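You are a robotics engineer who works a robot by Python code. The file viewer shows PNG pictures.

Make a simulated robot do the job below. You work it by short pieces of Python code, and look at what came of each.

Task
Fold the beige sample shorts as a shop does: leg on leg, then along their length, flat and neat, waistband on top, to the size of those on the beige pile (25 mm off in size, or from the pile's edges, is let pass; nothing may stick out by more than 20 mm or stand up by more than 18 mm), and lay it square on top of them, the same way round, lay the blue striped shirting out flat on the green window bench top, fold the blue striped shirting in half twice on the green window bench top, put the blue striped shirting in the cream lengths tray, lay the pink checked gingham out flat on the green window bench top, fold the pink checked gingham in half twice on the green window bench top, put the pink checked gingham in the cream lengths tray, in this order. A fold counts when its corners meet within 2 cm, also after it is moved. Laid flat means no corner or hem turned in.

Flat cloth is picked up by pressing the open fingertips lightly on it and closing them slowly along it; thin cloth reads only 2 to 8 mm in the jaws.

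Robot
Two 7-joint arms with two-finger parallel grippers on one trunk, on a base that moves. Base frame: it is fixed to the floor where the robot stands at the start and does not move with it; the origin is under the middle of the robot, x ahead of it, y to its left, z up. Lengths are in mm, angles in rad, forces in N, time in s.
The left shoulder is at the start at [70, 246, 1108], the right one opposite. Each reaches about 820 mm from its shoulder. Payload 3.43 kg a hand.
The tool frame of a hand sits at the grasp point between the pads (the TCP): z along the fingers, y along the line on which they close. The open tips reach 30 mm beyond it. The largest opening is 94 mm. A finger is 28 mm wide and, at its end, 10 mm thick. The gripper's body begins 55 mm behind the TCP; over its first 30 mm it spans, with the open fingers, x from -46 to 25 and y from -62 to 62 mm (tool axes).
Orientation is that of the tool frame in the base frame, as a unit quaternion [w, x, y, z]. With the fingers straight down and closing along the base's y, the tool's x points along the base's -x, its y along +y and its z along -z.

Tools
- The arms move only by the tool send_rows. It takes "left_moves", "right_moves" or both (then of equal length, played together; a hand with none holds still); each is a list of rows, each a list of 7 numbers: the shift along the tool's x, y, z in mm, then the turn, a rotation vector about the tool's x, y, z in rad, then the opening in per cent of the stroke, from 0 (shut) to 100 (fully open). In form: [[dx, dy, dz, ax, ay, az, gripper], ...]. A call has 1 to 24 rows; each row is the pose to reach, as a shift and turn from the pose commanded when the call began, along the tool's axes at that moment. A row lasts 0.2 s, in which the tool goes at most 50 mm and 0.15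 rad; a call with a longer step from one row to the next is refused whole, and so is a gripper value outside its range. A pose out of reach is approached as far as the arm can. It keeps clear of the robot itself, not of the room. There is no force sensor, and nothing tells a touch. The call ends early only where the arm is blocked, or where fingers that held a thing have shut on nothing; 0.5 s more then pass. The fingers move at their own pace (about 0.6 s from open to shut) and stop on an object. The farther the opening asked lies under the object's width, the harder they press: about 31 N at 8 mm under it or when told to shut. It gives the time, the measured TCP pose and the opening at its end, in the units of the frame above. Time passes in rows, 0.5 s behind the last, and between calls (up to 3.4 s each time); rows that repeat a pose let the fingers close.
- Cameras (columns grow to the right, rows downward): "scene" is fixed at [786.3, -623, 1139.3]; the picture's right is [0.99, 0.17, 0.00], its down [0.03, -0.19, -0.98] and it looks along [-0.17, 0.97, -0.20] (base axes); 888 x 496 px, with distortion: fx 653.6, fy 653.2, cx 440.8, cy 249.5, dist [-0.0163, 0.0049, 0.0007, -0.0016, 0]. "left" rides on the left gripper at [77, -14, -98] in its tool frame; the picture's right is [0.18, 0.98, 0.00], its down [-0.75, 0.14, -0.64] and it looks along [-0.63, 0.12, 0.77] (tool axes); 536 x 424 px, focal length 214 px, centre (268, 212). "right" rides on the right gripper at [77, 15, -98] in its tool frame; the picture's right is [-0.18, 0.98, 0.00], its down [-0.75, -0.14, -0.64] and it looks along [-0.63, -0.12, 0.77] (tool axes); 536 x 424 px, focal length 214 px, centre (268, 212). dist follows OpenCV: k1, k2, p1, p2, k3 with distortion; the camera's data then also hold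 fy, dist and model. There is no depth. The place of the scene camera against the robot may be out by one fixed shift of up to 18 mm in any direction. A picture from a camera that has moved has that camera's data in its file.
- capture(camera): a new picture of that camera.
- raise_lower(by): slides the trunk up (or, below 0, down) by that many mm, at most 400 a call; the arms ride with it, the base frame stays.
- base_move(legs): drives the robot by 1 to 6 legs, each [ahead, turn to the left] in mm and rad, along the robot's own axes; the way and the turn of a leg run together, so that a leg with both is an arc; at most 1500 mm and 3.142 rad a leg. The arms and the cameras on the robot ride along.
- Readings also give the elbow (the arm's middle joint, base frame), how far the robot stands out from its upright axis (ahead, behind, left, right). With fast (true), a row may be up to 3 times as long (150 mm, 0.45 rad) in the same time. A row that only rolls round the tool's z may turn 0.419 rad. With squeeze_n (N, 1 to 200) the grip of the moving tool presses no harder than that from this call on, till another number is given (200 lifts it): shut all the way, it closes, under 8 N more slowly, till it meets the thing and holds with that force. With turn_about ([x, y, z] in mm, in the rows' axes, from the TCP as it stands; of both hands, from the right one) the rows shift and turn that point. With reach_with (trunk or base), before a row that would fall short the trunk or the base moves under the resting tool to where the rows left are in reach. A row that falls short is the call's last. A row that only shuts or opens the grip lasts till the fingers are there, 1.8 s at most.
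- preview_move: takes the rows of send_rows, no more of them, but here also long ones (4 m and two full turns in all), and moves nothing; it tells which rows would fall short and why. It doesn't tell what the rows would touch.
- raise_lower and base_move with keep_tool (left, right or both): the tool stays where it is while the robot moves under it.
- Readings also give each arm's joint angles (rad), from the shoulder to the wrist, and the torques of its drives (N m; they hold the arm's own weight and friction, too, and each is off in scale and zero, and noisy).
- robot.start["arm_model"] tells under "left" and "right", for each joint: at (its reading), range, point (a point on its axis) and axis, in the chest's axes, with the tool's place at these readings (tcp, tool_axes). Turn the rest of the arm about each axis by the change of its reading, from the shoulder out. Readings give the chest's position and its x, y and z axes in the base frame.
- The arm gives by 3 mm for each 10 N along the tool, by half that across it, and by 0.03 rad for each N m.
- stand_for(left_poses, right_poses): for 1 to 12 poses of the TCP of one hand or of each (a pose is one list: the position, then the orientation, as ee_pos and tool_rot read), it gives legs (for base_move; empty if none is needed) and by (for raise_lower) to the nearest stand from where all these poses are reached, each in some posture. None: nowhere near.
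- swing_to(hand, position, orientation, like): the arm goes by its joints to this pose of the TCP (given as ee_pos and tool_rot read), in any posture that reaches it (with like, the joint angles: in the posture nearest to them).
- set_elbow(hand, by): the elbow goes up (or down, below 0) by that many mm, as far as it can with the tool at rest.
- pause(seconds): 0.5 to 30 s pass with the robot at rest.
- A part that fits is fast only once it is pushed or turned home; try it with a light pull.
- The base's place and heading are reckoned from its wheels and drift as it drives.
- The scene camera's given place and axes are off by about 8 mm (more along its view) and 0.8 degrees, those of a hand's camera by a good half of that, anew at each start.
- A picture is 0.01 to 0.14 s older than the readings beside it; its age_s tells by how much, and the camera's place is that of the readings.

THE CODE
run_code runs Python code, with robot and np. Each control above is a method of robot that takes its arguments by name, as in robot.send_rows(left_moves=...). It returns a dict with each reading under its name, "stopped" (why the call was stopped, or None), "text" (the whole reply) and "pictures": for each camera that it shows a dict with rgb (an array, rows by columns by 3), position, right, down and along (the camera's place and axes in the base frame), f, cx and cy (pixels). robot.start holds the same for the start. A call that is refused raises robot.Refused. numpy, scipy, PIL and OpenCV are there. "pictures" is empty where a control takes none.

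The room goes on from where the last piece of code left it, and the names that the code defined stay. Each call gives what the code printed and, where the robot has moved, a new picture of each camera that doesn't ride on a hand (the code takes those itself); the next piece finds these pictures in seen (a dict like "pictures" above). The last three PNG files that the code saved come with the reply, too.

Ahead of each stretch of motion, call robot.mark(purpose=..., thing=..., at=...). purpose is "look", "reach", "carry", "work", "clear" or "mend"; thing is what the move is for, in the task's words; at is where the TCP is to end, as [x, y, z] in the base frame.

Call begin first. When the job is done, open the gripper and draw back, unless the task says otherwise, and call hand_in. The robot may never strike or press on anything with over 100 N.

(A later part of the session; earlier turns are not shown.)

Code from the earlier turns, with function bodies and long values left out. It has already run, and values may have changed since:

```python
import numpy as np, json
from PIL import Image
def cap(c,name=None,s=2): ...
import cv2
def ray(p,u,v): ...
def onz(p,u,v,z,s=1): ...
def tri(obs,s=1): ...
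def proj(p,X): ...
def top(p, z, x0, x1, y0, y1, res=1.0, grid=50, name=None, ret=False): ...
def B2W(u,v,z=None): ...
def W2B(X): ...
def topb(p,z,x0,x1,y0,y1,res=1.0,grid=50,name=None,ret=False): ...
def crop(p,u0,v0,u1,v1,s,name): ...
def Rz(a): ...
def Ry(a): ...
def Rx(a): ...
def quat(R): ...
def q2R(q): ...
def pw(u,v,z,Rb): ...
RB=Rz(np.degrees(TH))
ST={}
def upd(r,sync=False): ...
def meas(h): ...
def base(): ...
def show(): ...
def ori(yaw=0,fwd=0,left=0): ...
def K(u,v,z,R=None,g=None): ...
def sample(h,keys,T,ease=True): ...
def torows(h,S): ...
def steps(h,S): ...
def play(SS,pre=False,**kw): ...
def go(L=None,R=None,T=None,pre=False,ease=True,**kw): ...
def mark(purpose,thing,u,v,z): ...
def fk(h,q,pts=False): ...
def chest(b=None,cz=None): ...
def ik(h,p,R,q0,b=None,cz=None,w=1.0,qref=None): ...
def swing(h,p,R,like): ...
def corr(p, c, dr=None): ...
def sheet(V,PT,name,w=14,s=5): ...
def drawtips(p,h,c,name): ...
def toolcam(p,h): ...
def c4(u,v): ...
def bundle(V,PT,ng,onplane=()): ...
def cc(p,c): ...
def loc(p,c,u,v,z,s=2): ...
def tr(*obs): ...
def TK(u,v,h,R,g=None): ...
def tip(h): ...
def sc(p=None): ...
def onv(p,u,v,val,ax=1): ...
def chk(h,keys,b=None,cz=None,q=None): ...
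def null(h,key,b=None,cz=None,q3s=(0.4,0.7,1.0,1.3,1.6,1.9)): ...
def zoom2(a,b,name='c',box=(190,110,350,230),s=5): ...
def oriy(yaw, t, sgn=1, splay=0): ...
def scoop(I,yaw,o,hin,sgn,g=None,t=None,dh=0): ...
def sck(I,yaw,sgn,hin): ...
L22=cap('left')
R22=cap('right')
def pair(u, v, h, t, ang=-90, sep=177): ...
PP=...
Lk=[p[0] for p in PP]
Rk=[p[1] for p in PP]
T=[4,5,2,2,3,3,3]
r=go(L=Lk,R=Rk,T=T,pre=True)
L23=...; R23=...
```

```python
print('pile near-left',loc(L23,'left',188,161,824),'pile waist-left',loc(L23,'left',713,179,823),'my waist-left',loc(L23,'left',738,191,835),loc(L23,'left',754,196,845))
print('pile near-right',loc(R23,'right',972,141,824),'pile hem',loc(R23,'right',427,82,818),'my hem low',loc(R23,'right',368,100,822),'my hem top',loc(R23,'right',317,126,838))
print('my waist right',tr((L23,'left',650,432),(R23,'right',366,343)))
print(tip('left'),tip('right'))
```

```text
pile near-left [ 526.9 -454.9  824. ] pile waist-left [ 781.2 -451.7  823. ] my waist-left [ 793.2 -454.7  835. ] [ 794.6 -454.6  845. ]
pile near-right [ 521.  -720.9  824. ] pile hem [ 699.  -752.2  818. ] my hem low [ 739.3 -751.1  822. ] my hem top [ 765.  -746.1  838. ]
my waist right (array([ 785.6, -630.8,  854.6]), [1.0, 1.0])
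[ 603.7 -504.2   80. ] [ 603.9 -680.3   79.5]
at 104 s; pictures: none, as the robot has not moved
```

```python
PP=[pair(574,-503,56,42),pair(553,-503,38,45)]
Lk=[p[0] for p in PP];Rk=[p[1] for p in PP];T=[2,3]
r=go(L=Lk,R=Rk,T=T,pre=True)
if 'short' not in r['text']:
    go(L=Lk,R=Rk,T=T)
    L24=cap('left');R24=cap('right')
```

```text
rows 5 {'left': [20.111, 0.02], 'right': [20.111, 0.02]}
every row is in reach
rows 5 {'left': [20.111, 0.02], 'right': [20.111, 0.02]}
t 109.3 stopped None base [ 341.3 -158.2  -55.6] chest z 1108.9
left [ 532.1 -502.6  860. ] err [0.3 0.4 0.5] rot err [-0.3 -0.1  0. ] open 11.3 q [1.82, -0.29, 1.08, 1.59, -0.84, -2.18, 1.97] elbow [ 649. -356. 1161.]
right [ 532.6 -679.5  859.8] err [0.8 0.5 0.3] rot err [ 0.1 -0.5 -0.2] open 12.4 q [1.77, 1.0, 1.0, 1.93, -1.39, -0.42, -1.61] elbow [  93. -631. 1129.]
at 109 s; pictures: scene, left.png, right.png
```

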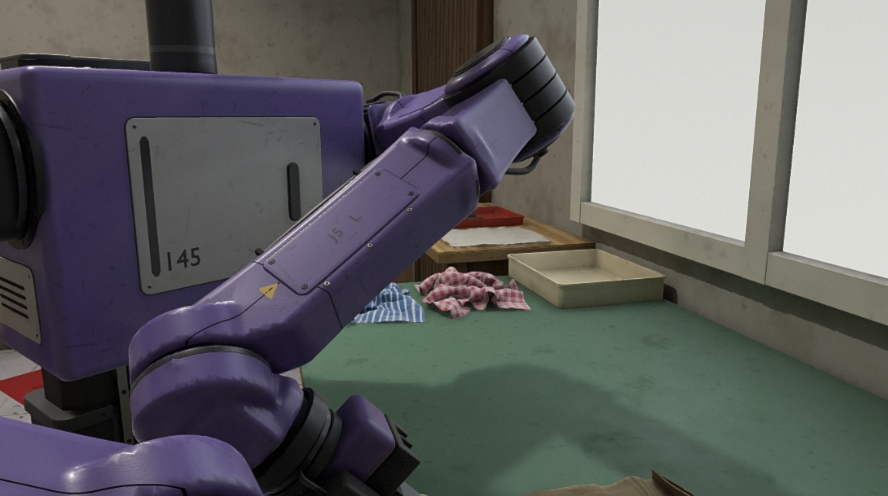

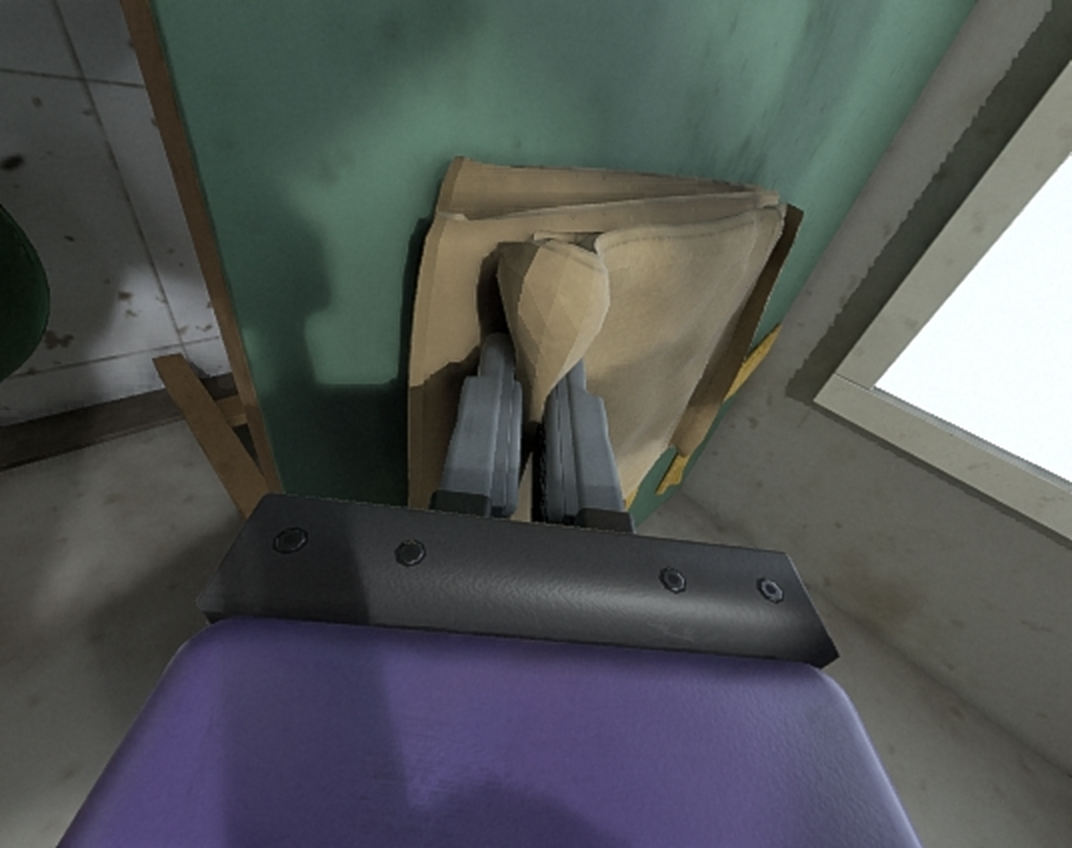

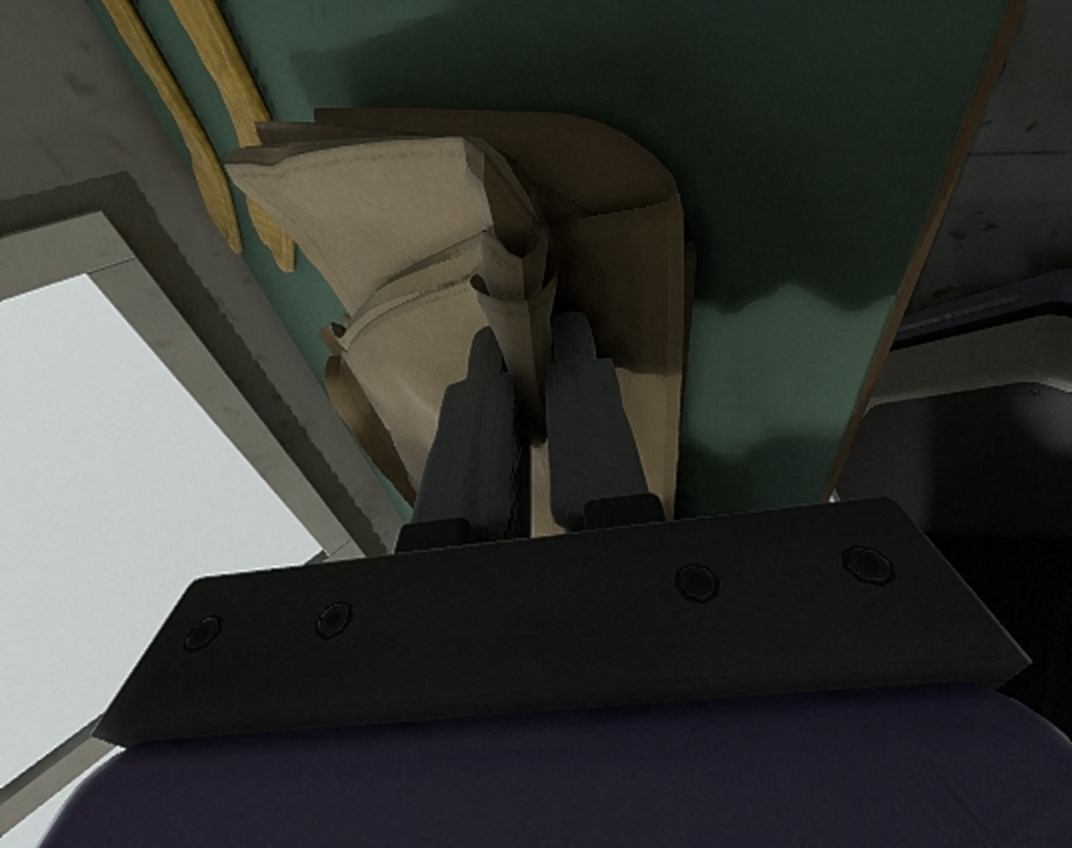

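```python
print('my waist-left',loc(L24,'left',787,205,838),'pile waist-left',loc(L24,'left',779,195,823),'pile edge',loc(L24,'left',412,340,820),loc(R24,'right',683,220,820))
def pairO(uo,ho,t,o,v=-503):
    a=np.radians(t);u=uo+o/2*np.cos(a);h=ho+o/2*np.sin(a)
    return TK(u,v,h,oriy(-90,t,1),o),TK(u,v-177,h,oriy(-90,t,-1),o)
PP=[pairO(548,35,42,40),pairO(512,37,32,46),pairO(500,85,22,46)]
Lk=[p[0] for p in PP]+[TK(560,-470,150,ori(-90,8),30)];Rk=[p[1] for p in PP]+[TK(570,-690,150,ori(90,8),30)];T=[3,3,3,4]
r=go(L=Lk,R=Rk,T=T,pre=True)
if 'short' not in r['text']:
    mark('clear','beige sample shorts',565,-580,980)
    go(L=Lk,R=Rk,T=T)
    L25=cap('left');R25=cap('right')
```

```text
my waist-left [ 756.8 -453.7  838. ] pile waist-left [ 784.1 -453.2  823. ] pile edge [ 517.6 -490.5  820. ] [ 516.3 -715.8  820. ]
rows 13 {'left': [24.674, 0.073], 'right': [24.725, 0.073]}
every row is in reach
rows 13 {'left': [24.674, 0.073], 'right': [24.725, 0.073]}
t 112.5 stopped None base [ 341.3 -158.2  -55.6] chest z 1108.9
left [ 555.1 -469.4  980.1] err [-0.7  0.6  0.1] rot err [-0.2 -0.2 -0.3] open 30.0 q [1.8, 0.33, 1.55, 1.95, -0.75, -2.04, 1.69] elbow [ 797. -267. 1172.]
right [ 565.2 -689.8  980.2] err [-0.6  0.2  0.2] rot err [ 0.2 -0.2 -0. ] open 30.0 q [2.1, 0.51, 1.01, 1.52, -0.65, -1.43, -1.31] elbow [ 216. -617. 1230.]
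at 113 s; pictures: scene, left.png, right.png
```

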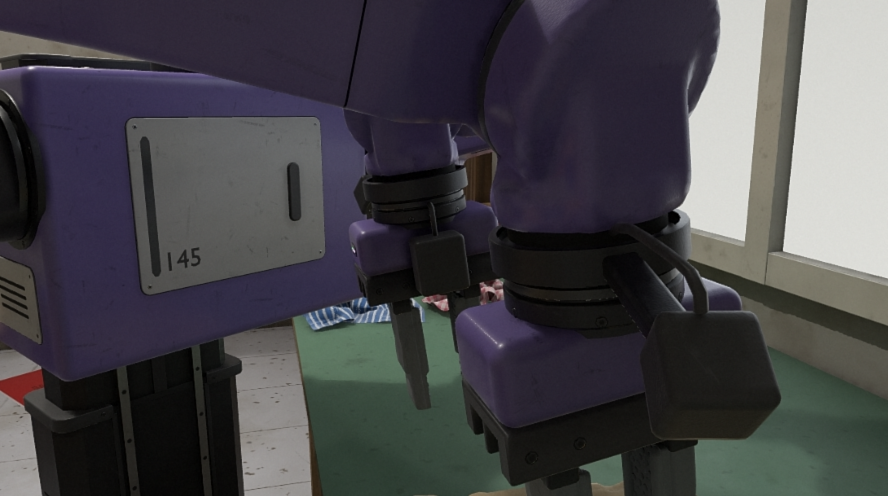

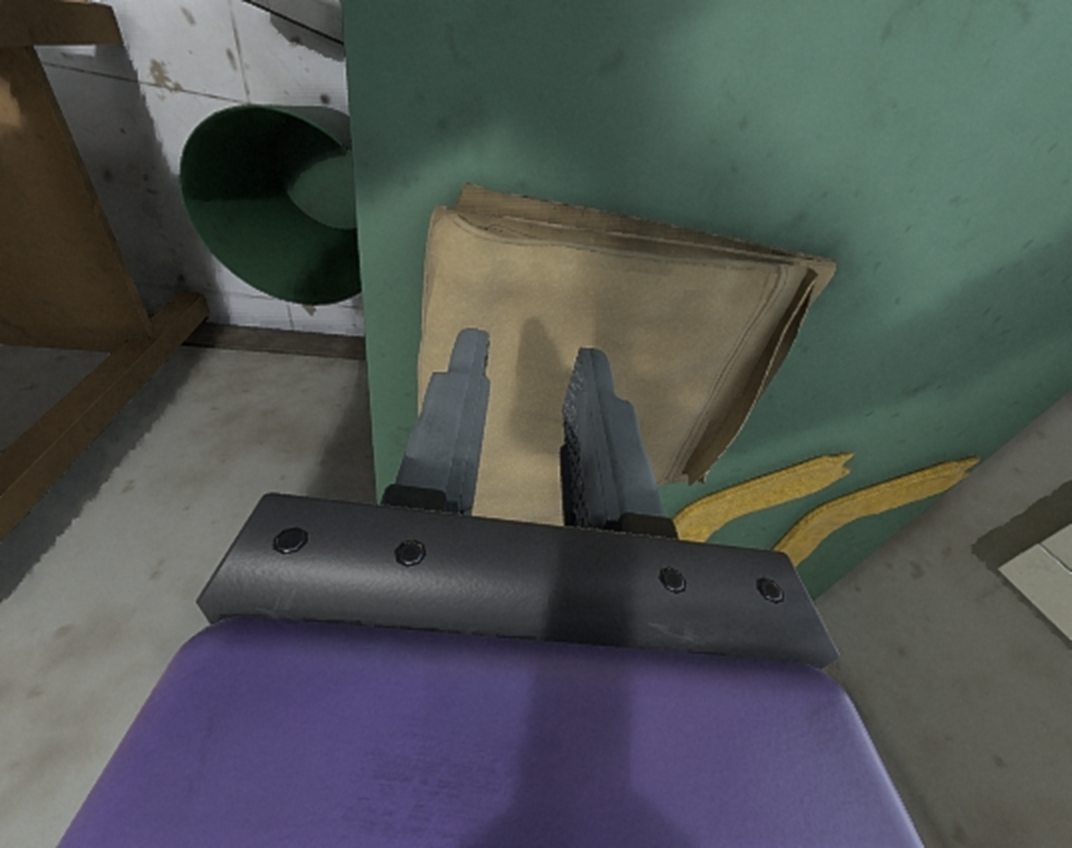

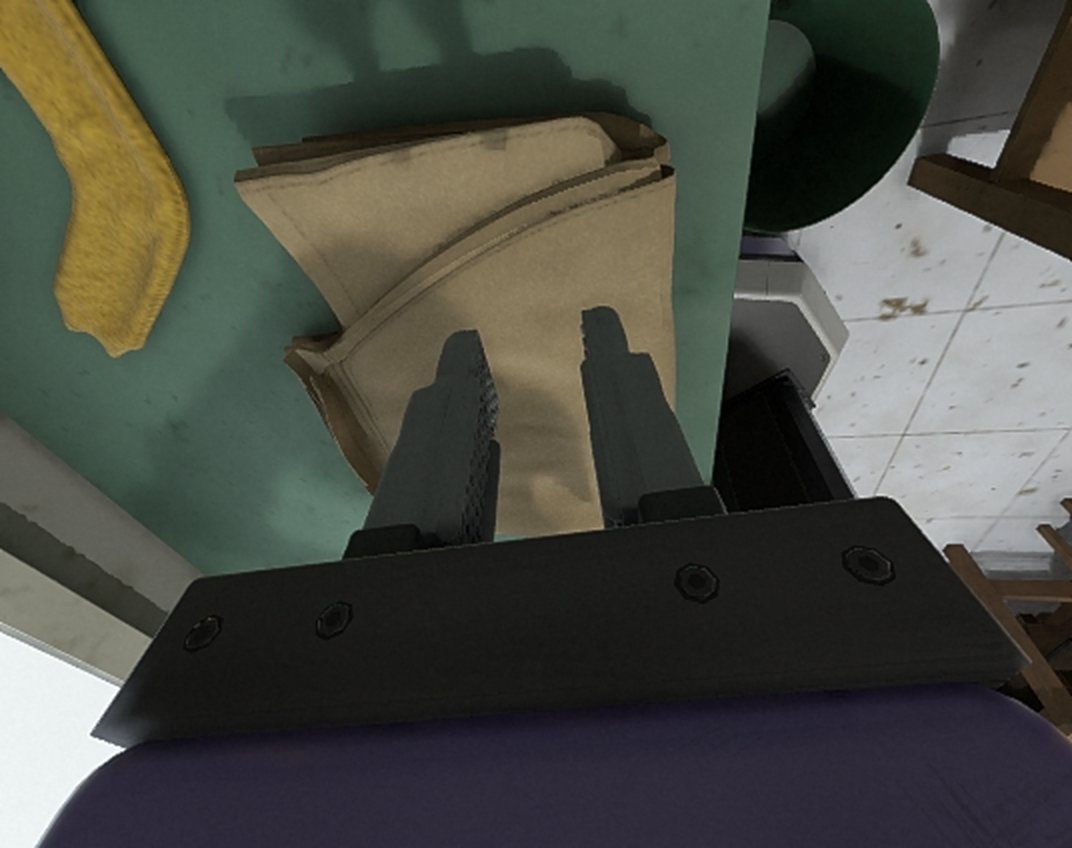

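```python
show()
topb(cc(L25,'left'),845,480,850,-820,-380,0.5,50,'a')
topb(cc(R25,'right'),845,480,850,-820,-380,0.5,50,'b')
def epi(pa,ca,ua,va,pb,cb,zs=(825,835,845,855,865)):
    for z in zs:
        X=onz(cc(pa,ca),ua,va,z,2);print(z,W2B(X).round(1),((proj(cc(pb,cb),X)[0][0]+.5)*2-.5).round())
print('waist top-layer right end');epi(L25,'left',692,484,R25,'right')
print('waist lower right end');epi(L25,'left',703,483,R25,'right')
ims=[np.array(Image.fromarray(L25['rgb']).crop((310,110,440,255)).resize((780,870),Image.BICUBIC)),np.array(Image.fromarray(R25['rgb']).crop((105,115,235,260)).resize((780,870),Image.BICUBIC))]
Image.fromarray(np.hstack(ims)).save('c.png')
```

```text
t 112.5 stopped None base [ 341.3 -158.2  -55.6] chest z 1108.9
left [ 555.1 -469.4  980.1] err [-0.7  0.6  0.1] rot err [-0.2 -0.2 -0.3] open 30.0 q [1.8, 0.33, 1.55, 1.95, -0.75, -2.04, 1.69] elbow [ 797. -267. 1172.]
right [ 565.2 -689.8  980.2] err [-0.6  0.2  0.2] rot err [ 0.2 -0.2 -0. ] open 30.0 q [2.1, 0.51, 1.01, 1.52, -0.65, -1.43, -1.31] elbow [ 216. -617. 1230.]
waist top-layer right end
825 [ 775.8 -671.2  825. ] [265. 305.]
835 [ 766.  -659.9  835. ] [278. 326.]
845 [ 756.3 -648.6  845. ] [292. 347.]
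855 [ 746.5 -637.2  855. ] [305. 369.]
865 [ 736.7 -625.9  865. ] [319. 391.]
waist lower right end
825 [ 787.2 -669.4  825. ] [252. 309.]
835 [ 777.  -658.2  835. ] [266. 330.]
845 [ 766.8 -646.9  845. ] [279. 351.]
855 [ 756.5 -635.7  855. ] [293. 372.]
865 [ 746.3 -624.5  865. ] [308. 394.]
at 113 s; pictures: a.png, b.png, c.png
```

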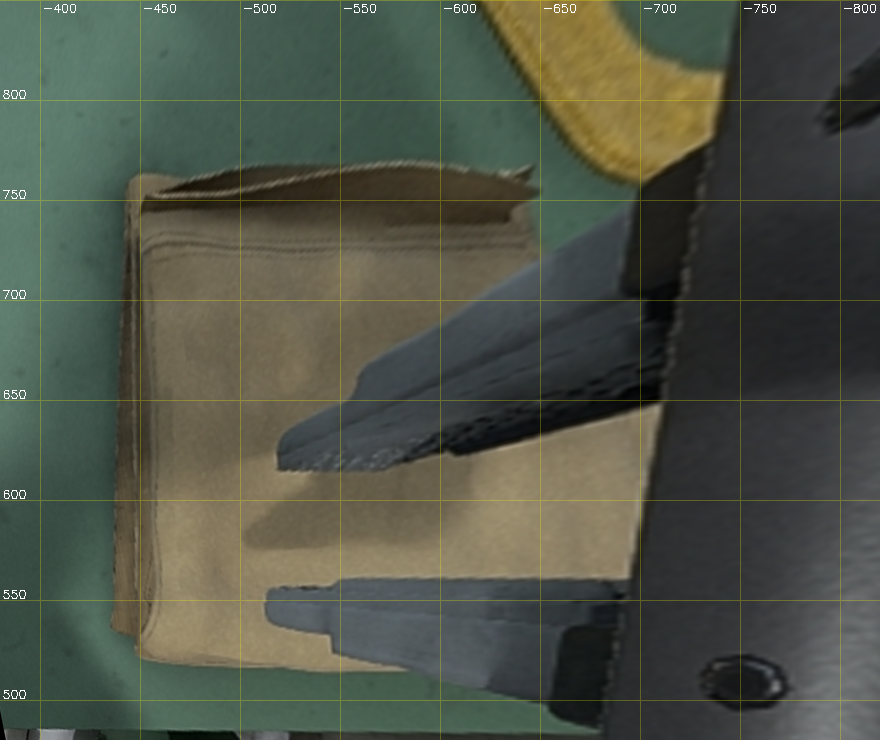

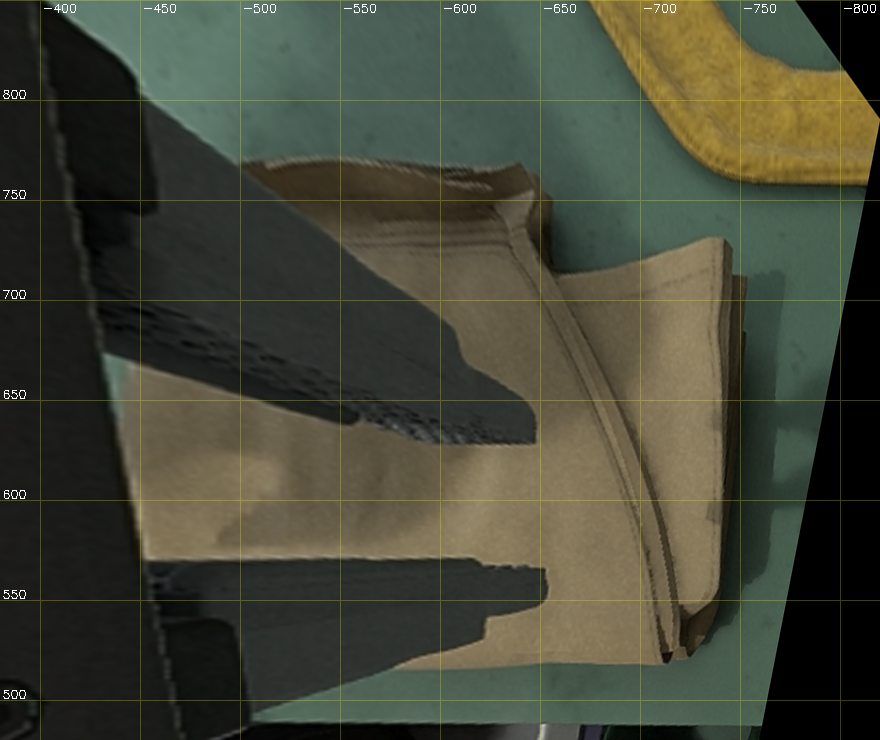

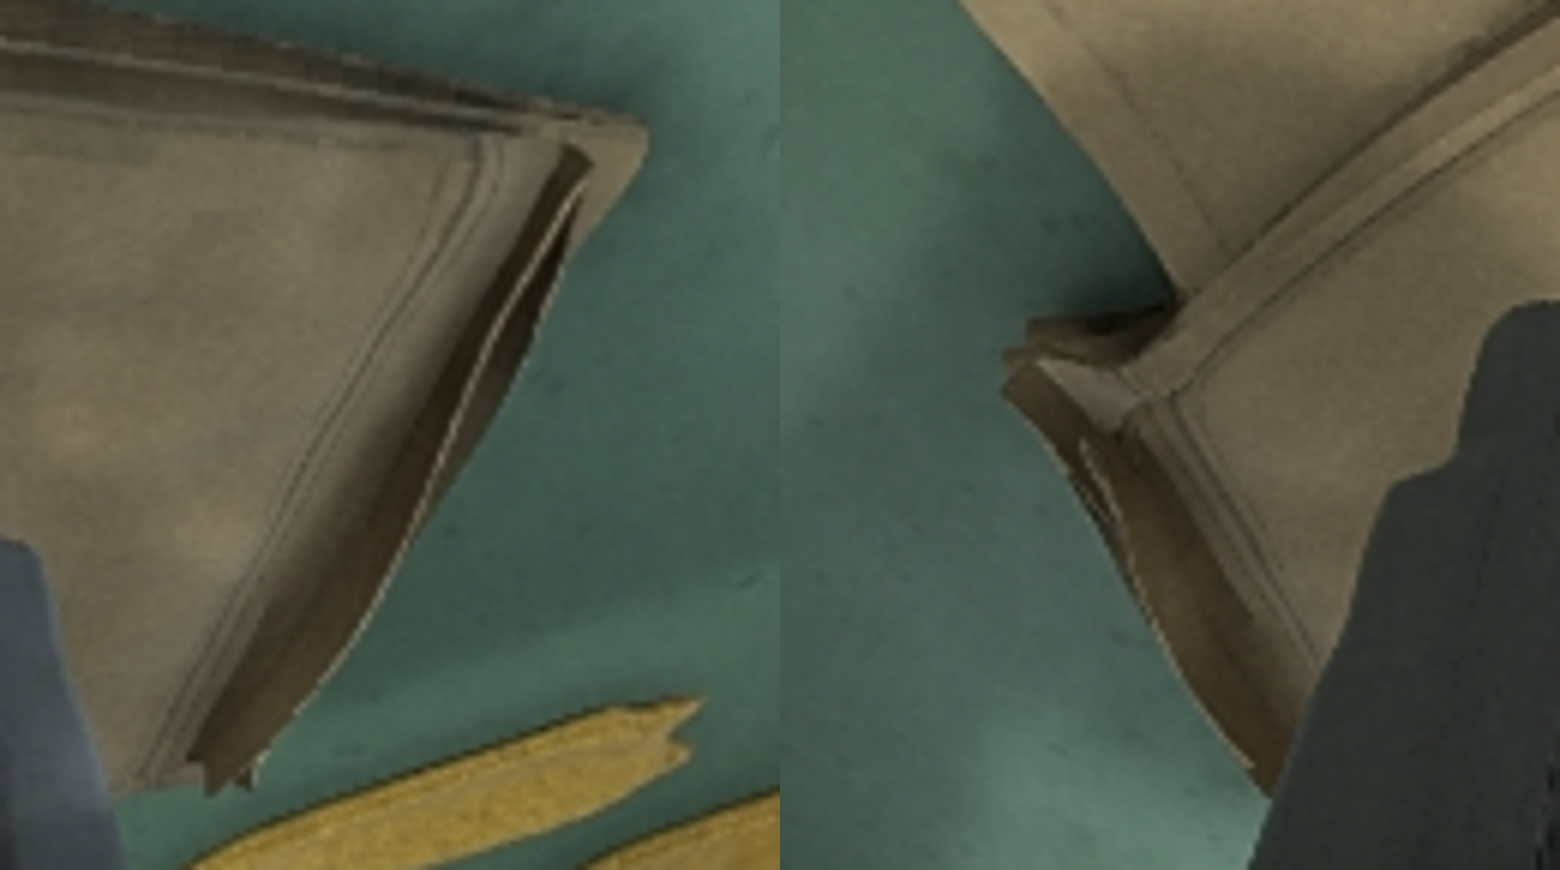

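```python
def two(u,h,t=15,g=0,vl=-468,vr=-620): return TK(u,vl,h,ori(-90,t,-3),g),TK(u,vr,h,ori(90,t,3),g)
PP=[two(690,95),two(724,46),two(742,42),two(760,39),two(763,31)]
Lk=[p[0] for p in PP];Rk=[p[1] for p in PP];T=[5,3,2,2,2]
r=go(L=Lk,R=Rk,T=T,pre=True)
if 'short' not in r['text']:
    mark('work','beige sample shorts',763,-545,860)
    go(L=Lk,R=Rk,T=T)
    L26=cap('left');R26=cap('right');print(tip('left'),tip('right'))
```

```text
rows 14 {'left': [32.33, 0.036], 'right': [35.07, 0.036]}
every row is in reach
rows 14 {'left': [32.33, 0.036], 'right': [35.07, 0.036]}
t 115.8 stopped None base [ 341.3 -158.2  -55.6] chest z 1108.9
left [ 754.  -466.4  861.6] err [-1.3  0.1  1.4] rot err [-0.1  0.2  0.1] open 0.0 q [1.48, 0.76, 1.49, 1.94, -1.32, -1.9, 1.22] elbow [ 864. -164. 1085.]
right [ 754.1 -621.1  862.4] err [-1.1  0.4  2.2] rot err [-0.1  0.1  0.2] open 0.0 q [1.68, -0.1, 1.09, 0.82, -0.71, -1.22, -1.4] elbow [ 387. -559. 1125.]
[ 761.6 -467.9   32.3] [ 761.9 -619.6   33.2]
at 116 s; pictures: scene, left.png, right.png
```

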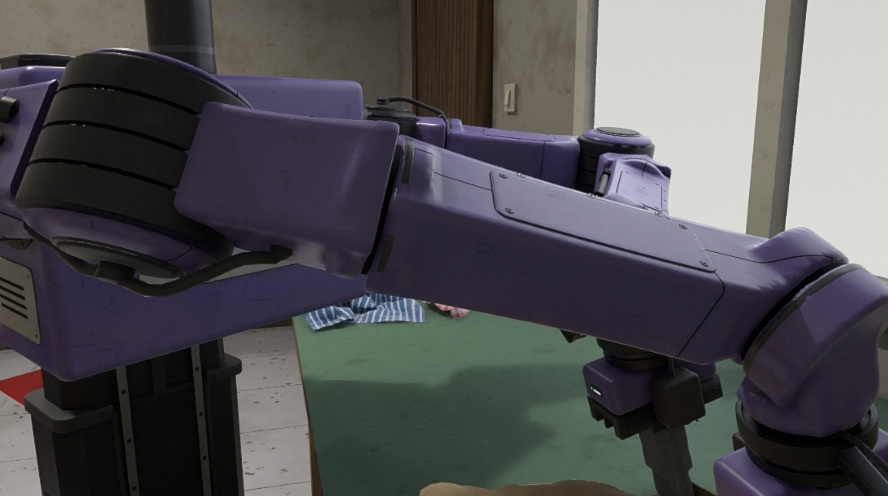

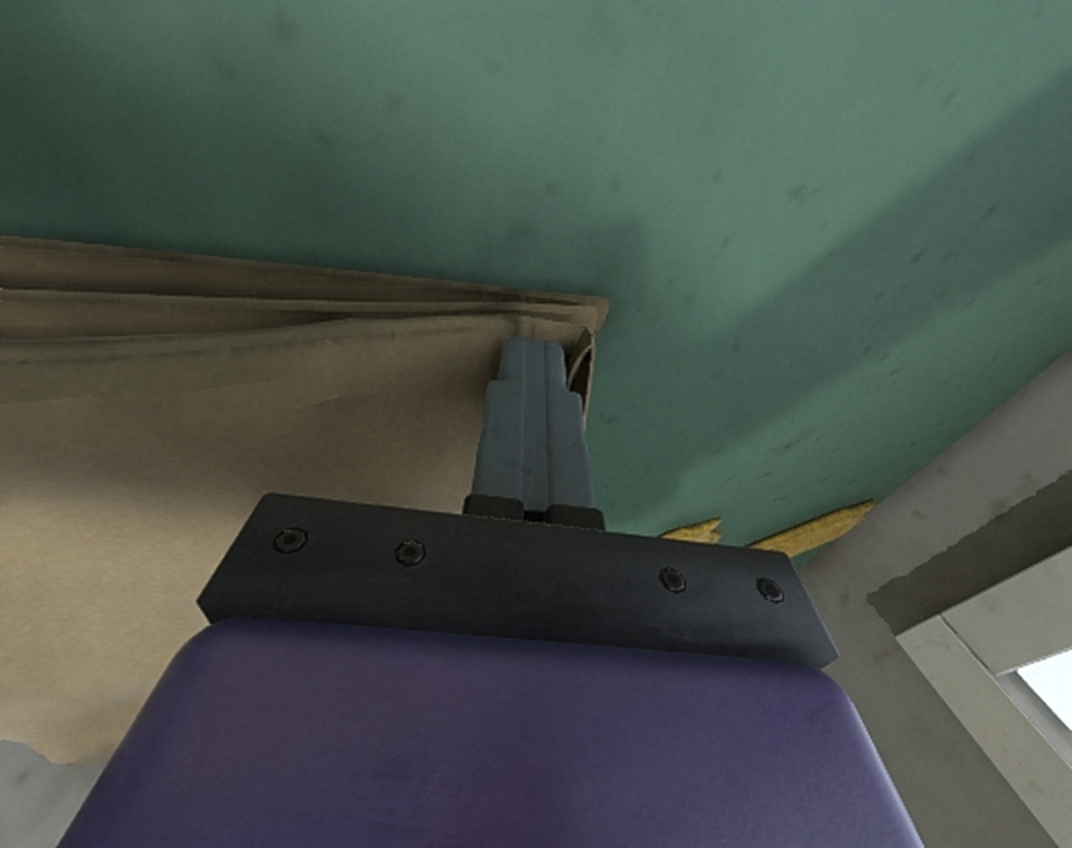

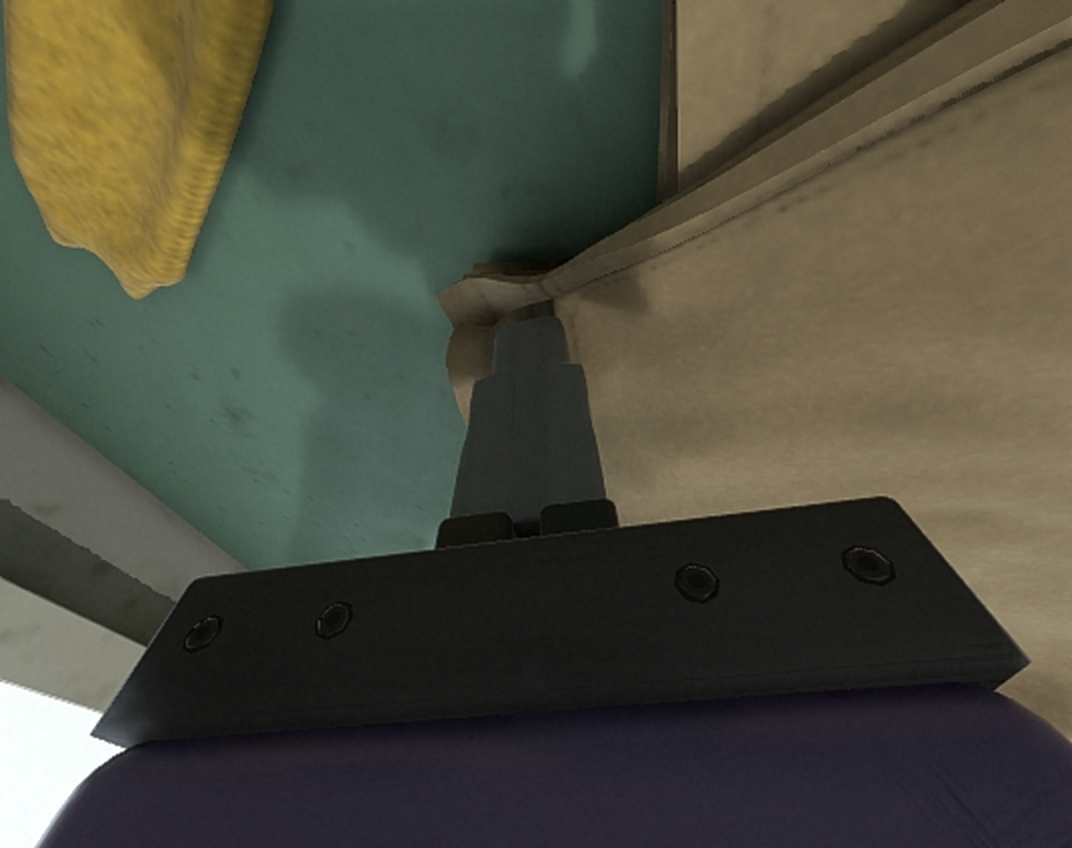

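```python
def iron(ulow,hlow,t,o,vl=-468,vr=-620,tr_=None):
    out=[]
    for v,yaw,lf,tt in((vl,-90,-3,t),(vr,90,1,t if tr_ is None else tr_)):
        a=np.radians(tt);out.append(TK(ulow+(8+o/2)*np.cos(a),v,hlow+(8+o/2)*np.sin(a),ori(yaw,tt,lf),o))
    return out
PP=[iron(755,28.3,12,13),iron(755,28.3,5,20,tr_=7),iron(755,28.3,0,24,tr_=3)]
Lk=[p[0] for p in PP];Rk=[p[1] for p in PP];T=[2,3,3]
r=go(L=Lk,R=Rk,T=T,pre=True,ease=False)
if 'short' not in r['text']:
    go(L=Lk,R=Rk,T=T,ease=False)
    L27=cap('left');R27=cap('right');print(tip('left'),tip('right'))
```

```text
rows 8 {'left': [3.87, 0.041], 'right': [3.904, 0.031]}
right hand would fall short: row 7, 8 (row 7: joint 2 at its end (1 is at the shoulder); short by 3.0 mm and 0.052 rad; no clear posture reaches the last pose from here; it does with the base 200.0 mm ahead and 0.0 to the left and the trunk moved by -300.0; it does with the tool turned by [0.209, -0.471, -0.017] rad about the base axes; with reach_with the robot looks for a place from which the rows are in reach)
at 116 s; pictures: scene
```

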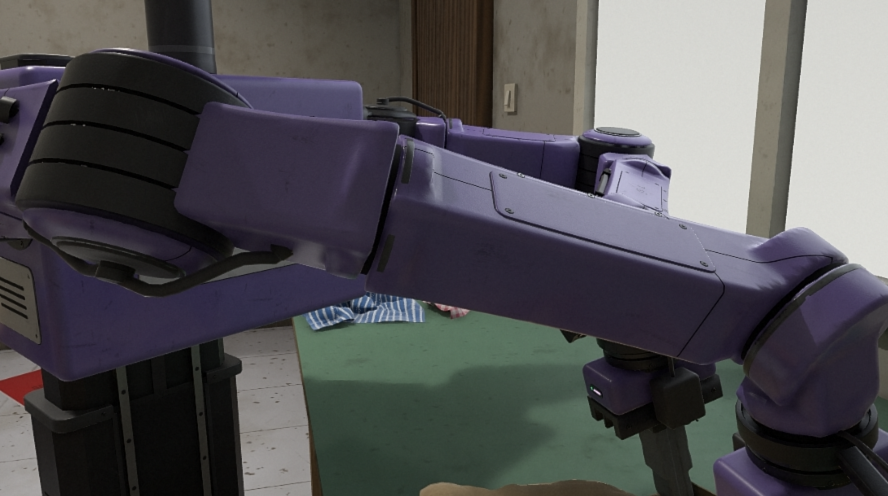

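```python
PP=[iron(755,28.3,12,13),iron(755,28.3,5,20,tr_=8),iron(755,28.3,0,24,tr_=7.5)]
Lk=[p[0] for p in PP];Rk=[p[1] for p in PP];T=[2,3,3]
r=go(L=Lk,R=Rk,T=T,pre=True,ease=False)
if 'short' not in r['text']:
    go(L=Lk,R=Rk,T=T,ease=False)
    L27=cap('left');R27=cap('right');print(tip('left'),tip('right'))
```

```text
rows 8 {'left': [3.87, 0.041], 'right': [3.904, 0.031]}
every row is in reach
rows 8 {'left': [3.87, 0.041], 'right': [3.904, 0.031]}
t 118.6 stopped None base [ 341.3 -158.2  -55.6] chest z 1110.1
left [ 774.6 -466.3  858.9] err [-0.4  0.1  0.3] rot err [-0.1  0.1  0.3] open 24.0 q [1.39, 0.86, 1.62, 1.83, -1.18, -1.76, 0.93] elbow [ 870. -135. 1072.]
right [ 769.1 -620.1  861.8] err [-1.8  0.4  0.9] rot err [ 0.2 -0.3  0.1] open 22.7 q [1.53, -0.4, 1.09, 0.26, -0.61, -1.55, -1.47] elbow [ 439. -489. 1087.]
[ 774.5 -467.9   28.6] [ 773.2 -619.5   31.8]
at 119 s; pictures: scene, left.png, right.png
```

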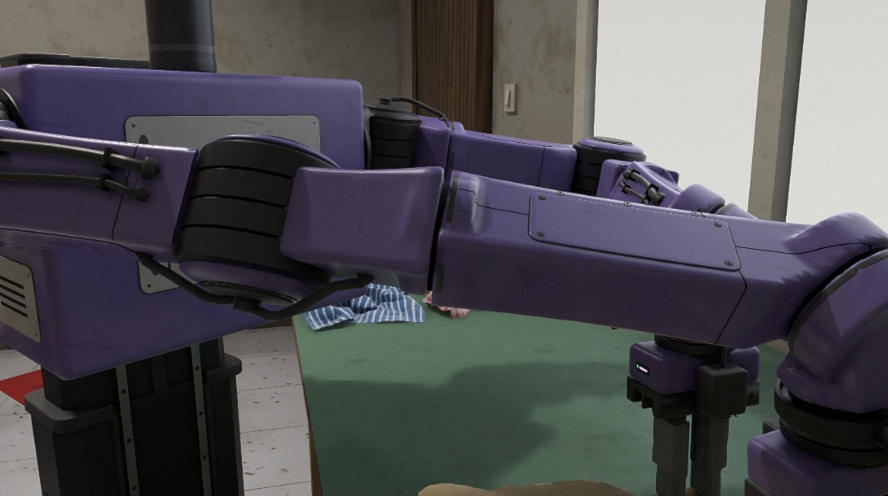

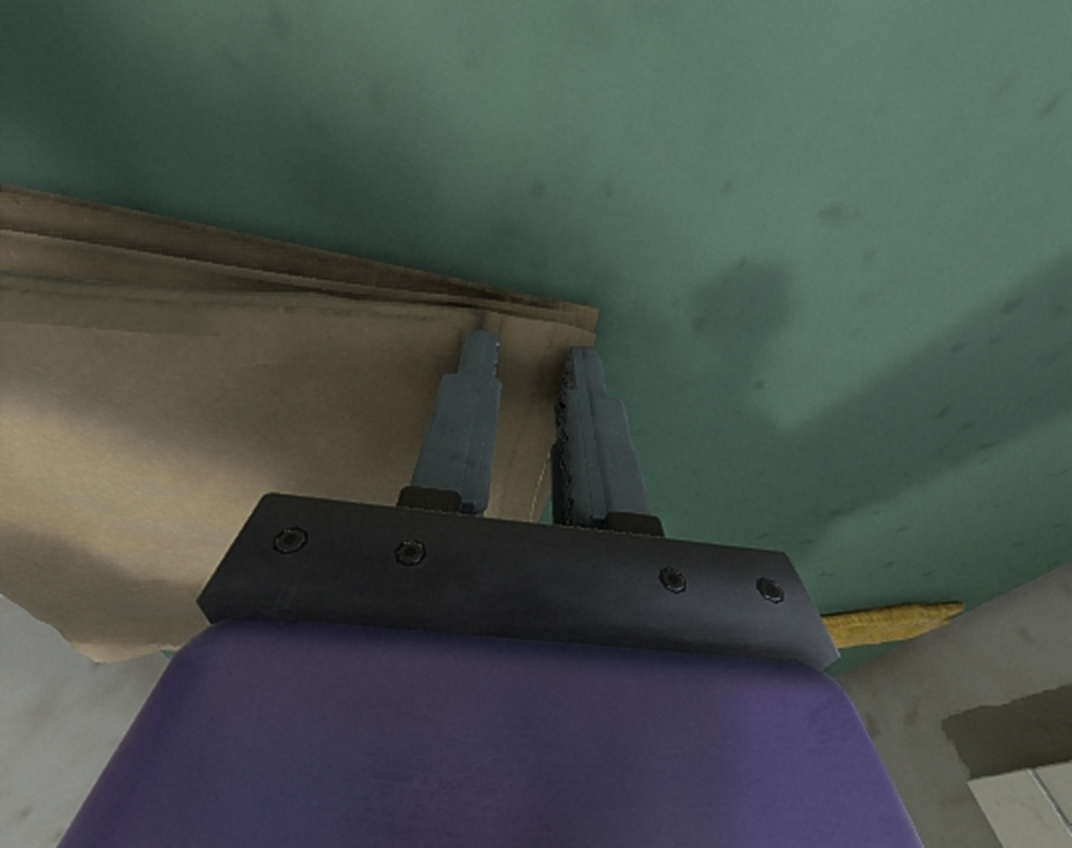

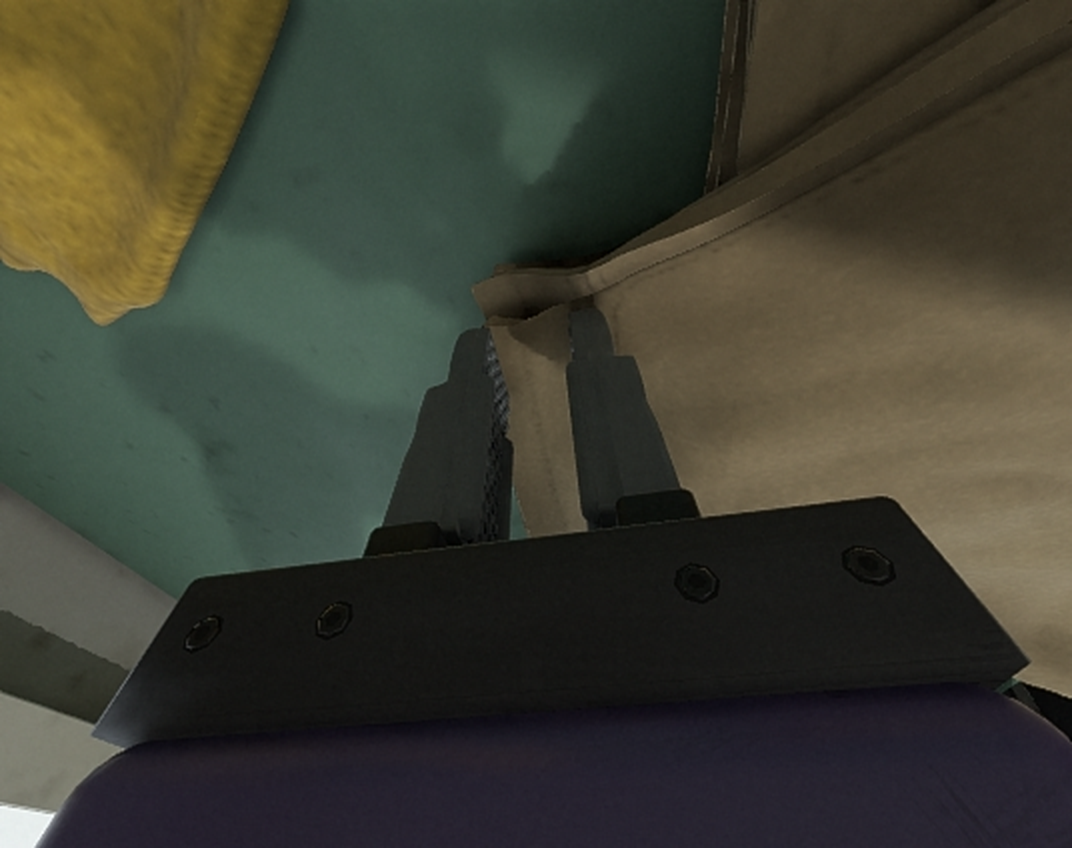

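```python
mark('clear','beige sample shorts',680,-545,970)
Lk=[TK(774,-468,55,ori(-90,3,-3)),TK(690,-425,140,ori(-90,8,0))]
Rk=[TK(773,-620,58,ori(90,11,2)),TK(680,-690,140,ori(90,14,0))]
r=go(L=Lk,R=Rk,T=[2,5],pre=True)
if 'short' not in r['text']:
    go(L=Lk,R=Rk,T=[2,5])
    L28=cap('left');R28=cap('right')
```

```text
rows 7 {'left': [32.861, 0.028], 'right': [37.07, 0.032]}
every row is in reach
rows 7 {'left': [32.861, 0.028], 'right': [37.07, 0.032]}
t 121.0 stopped None base [ 341.3 -158.2  -55.6] chest z 1109.7
left [ 686.  -424.7  969.8] err [ 0.2  0.3 -0.2] rot err [ 0.1  0.  -0.1] open 24.0 q [1.74, 0.77, 1.55, 2.12, -0.82, -2.08, 1.44] elbow [ 864. -159. 1148.]
right [ 671.6 -689.5  969.1] err [-1.1  0.5 -0.3] rot err [ 0.2 -0.3  0.2] open 22.7 q [1.9, 0.25, 1.16, 1.14, -0.7, -1.39, -1.36] elbow [ 301. -607. 1191.]
at 121 s; pictures: scene, left.png, right.png
```

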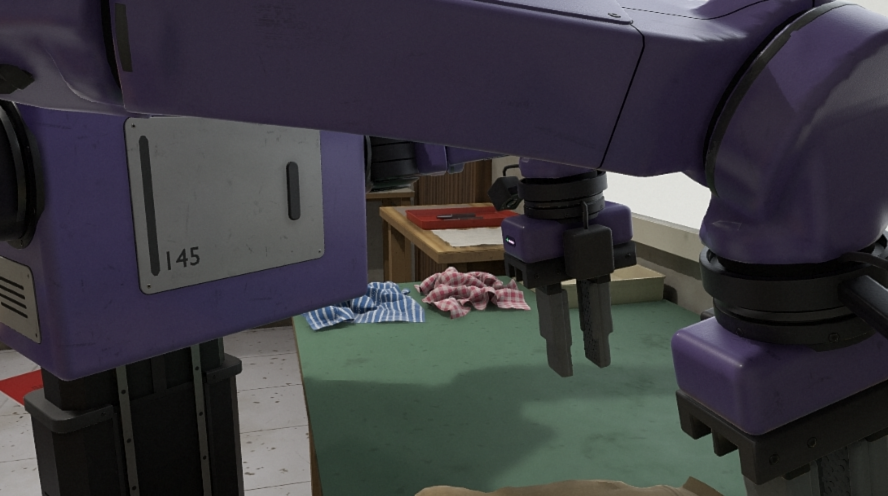

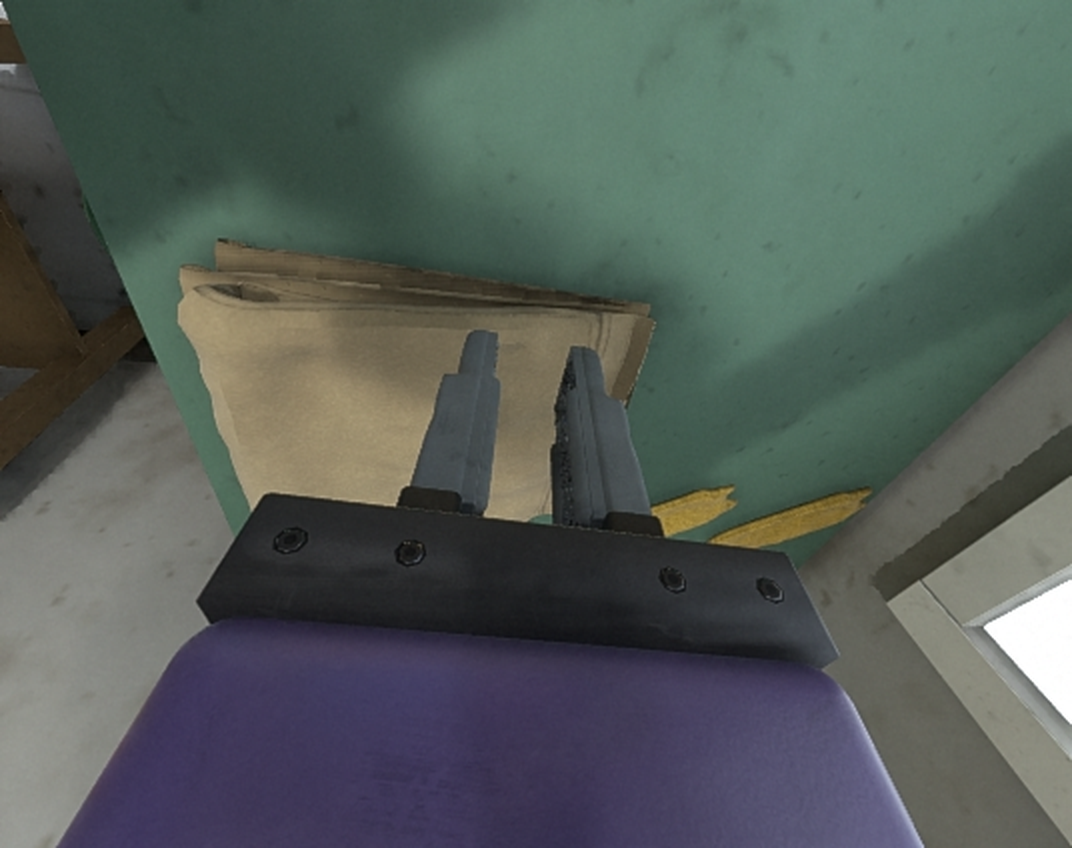

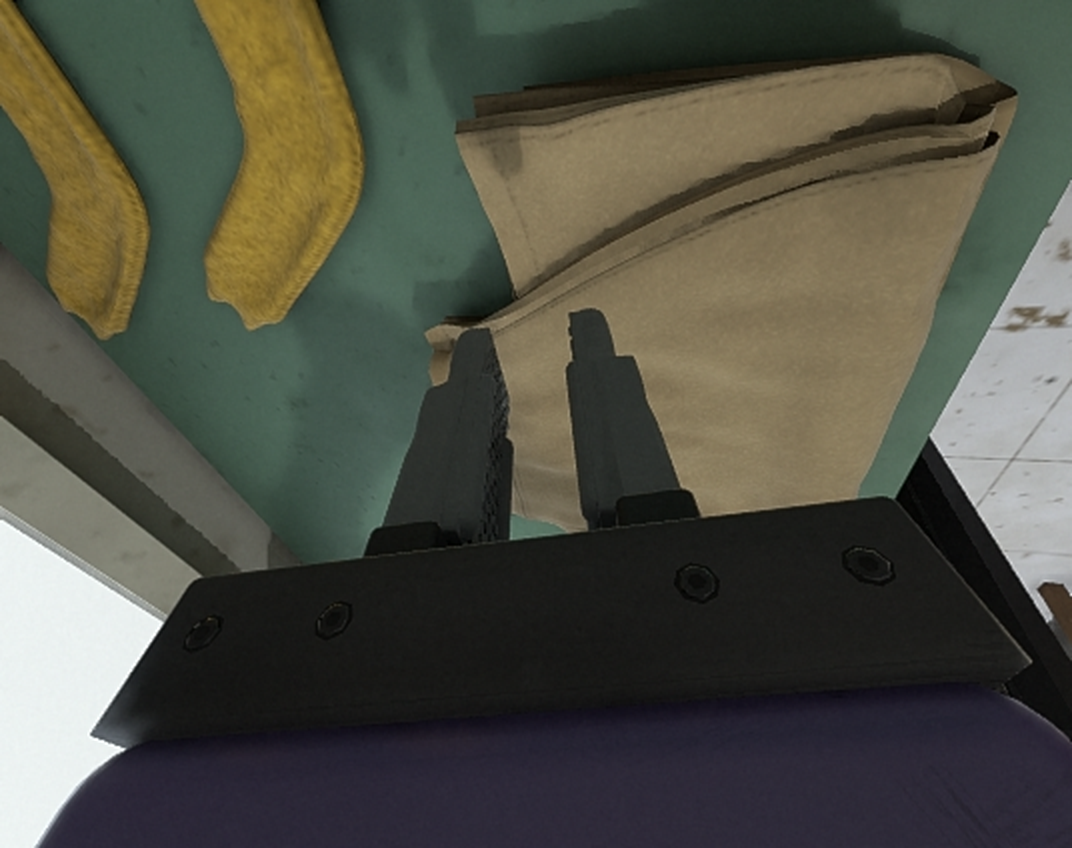

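```python
S28=seen['scene'];crop(S28,390,455,740,496,5,'a')
# refresh odometry-vs-scene offset from the pile's corners
Sc=sc(S28)
for px in((440,485),(500,488),(545,482),(590,480),(650,486),(680,488),(690,476),(712,487)):print(px,onv(Sc,*px,-462),onv(Sc,*px,-480))
topb(cc(L28,'left'),843,480,850,-820,-380,0.5,50,'b')
topb(cc(R28,'right'),843,480,850,-820,-380,0.5,50,'c')
```

```text
(440, 485) [ 571.  -462.   871.4] [ 566.6 -480.   882.6]
(500, 488) [ 618.5 -462.   861.5] [ 612.1 -480.   873.2]
(545, 482) [ 655.6 -462.   860.9] [ 647.7 -480.   872.6]
(590, 480) [ 694.4 -462.   856.7] [ 684.8 -480.   868.6]
(650, 486) [ 749.1 -462.   842.8] [ 737.3 -480.   855.3]
(680, 488) [ 777.8 -462.   836.5] [ 764.7 -480.   849.2]
(690, 476) [ 786.5 -462.   846.2] [ 773.1 -480.   858.5]
(712, 487) [ 809.1 -462.   832.5] [ 794.7 -480.   845.3]
at 121 s; pictures: a.png, b.png, c.png
```

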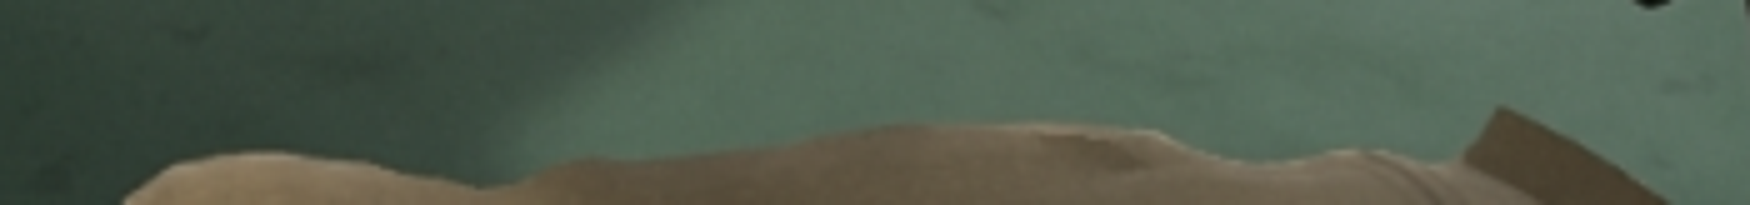

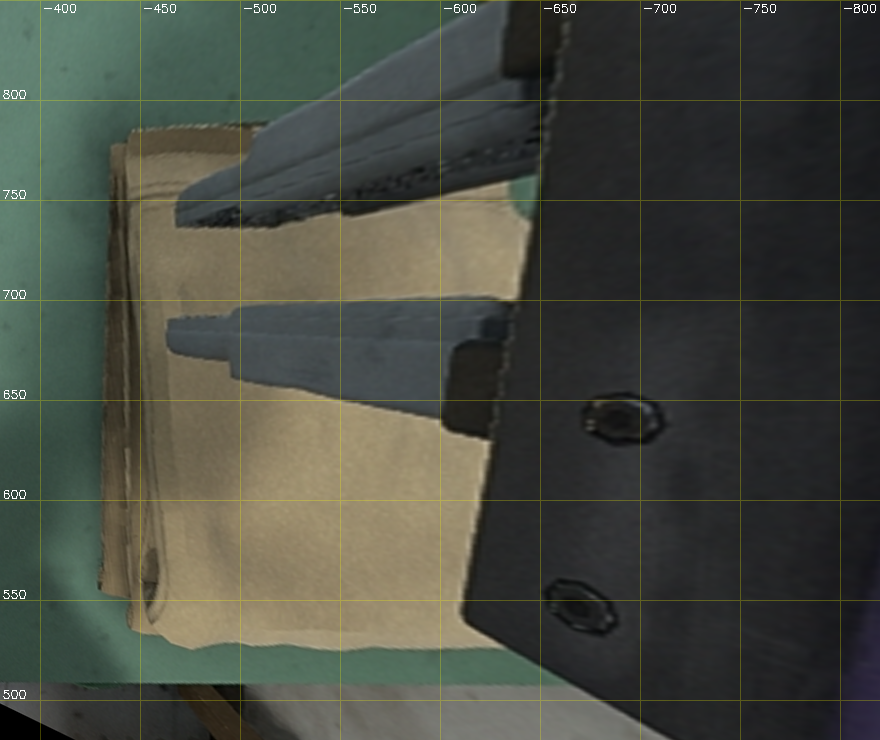

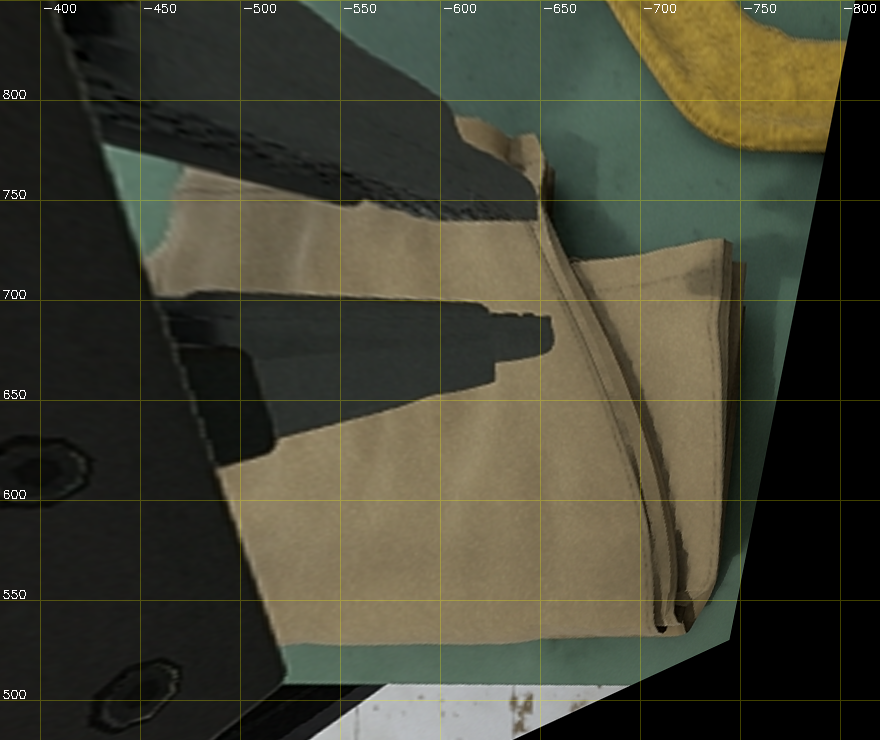

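```python
def drawfing(p,hands=('left','right'),s=4,box=None,name='a'):
    im=cv2.resize(p['rgb'],None,fx=s,fy=s,interpolation=cv2.INTER_CUBIC)
    for h in hands:
        P,R=meas(h);P=RB@P;R=RB@R;o=ST[h+'_opening']/2
        for sg in(-1,1):
            pts=[P+R@np.array(x) for x in((14,sg*o,30),(-14,sg*o,30),(-14,sg*(o+10),30),(14,sg*(o+10),30))]
            uv=(proj(p,np.array(pts))[0]+.5)*s-.5
            cv2.polylines(im,[uv.astype(np.int32)],True,(255,0,0),1)
    if box: im=im[box[1]*s:box[3]*s,box[0]*s:box[2]*s]
    Image.fromarray(im).save(name+'.png')
drawfing(sc(S28),('left',),8,(520,330,640,400))
crop(L28,80,110,340,200,6,'b')
```

```text
at 121 s; pictures: a.png, b.png
```

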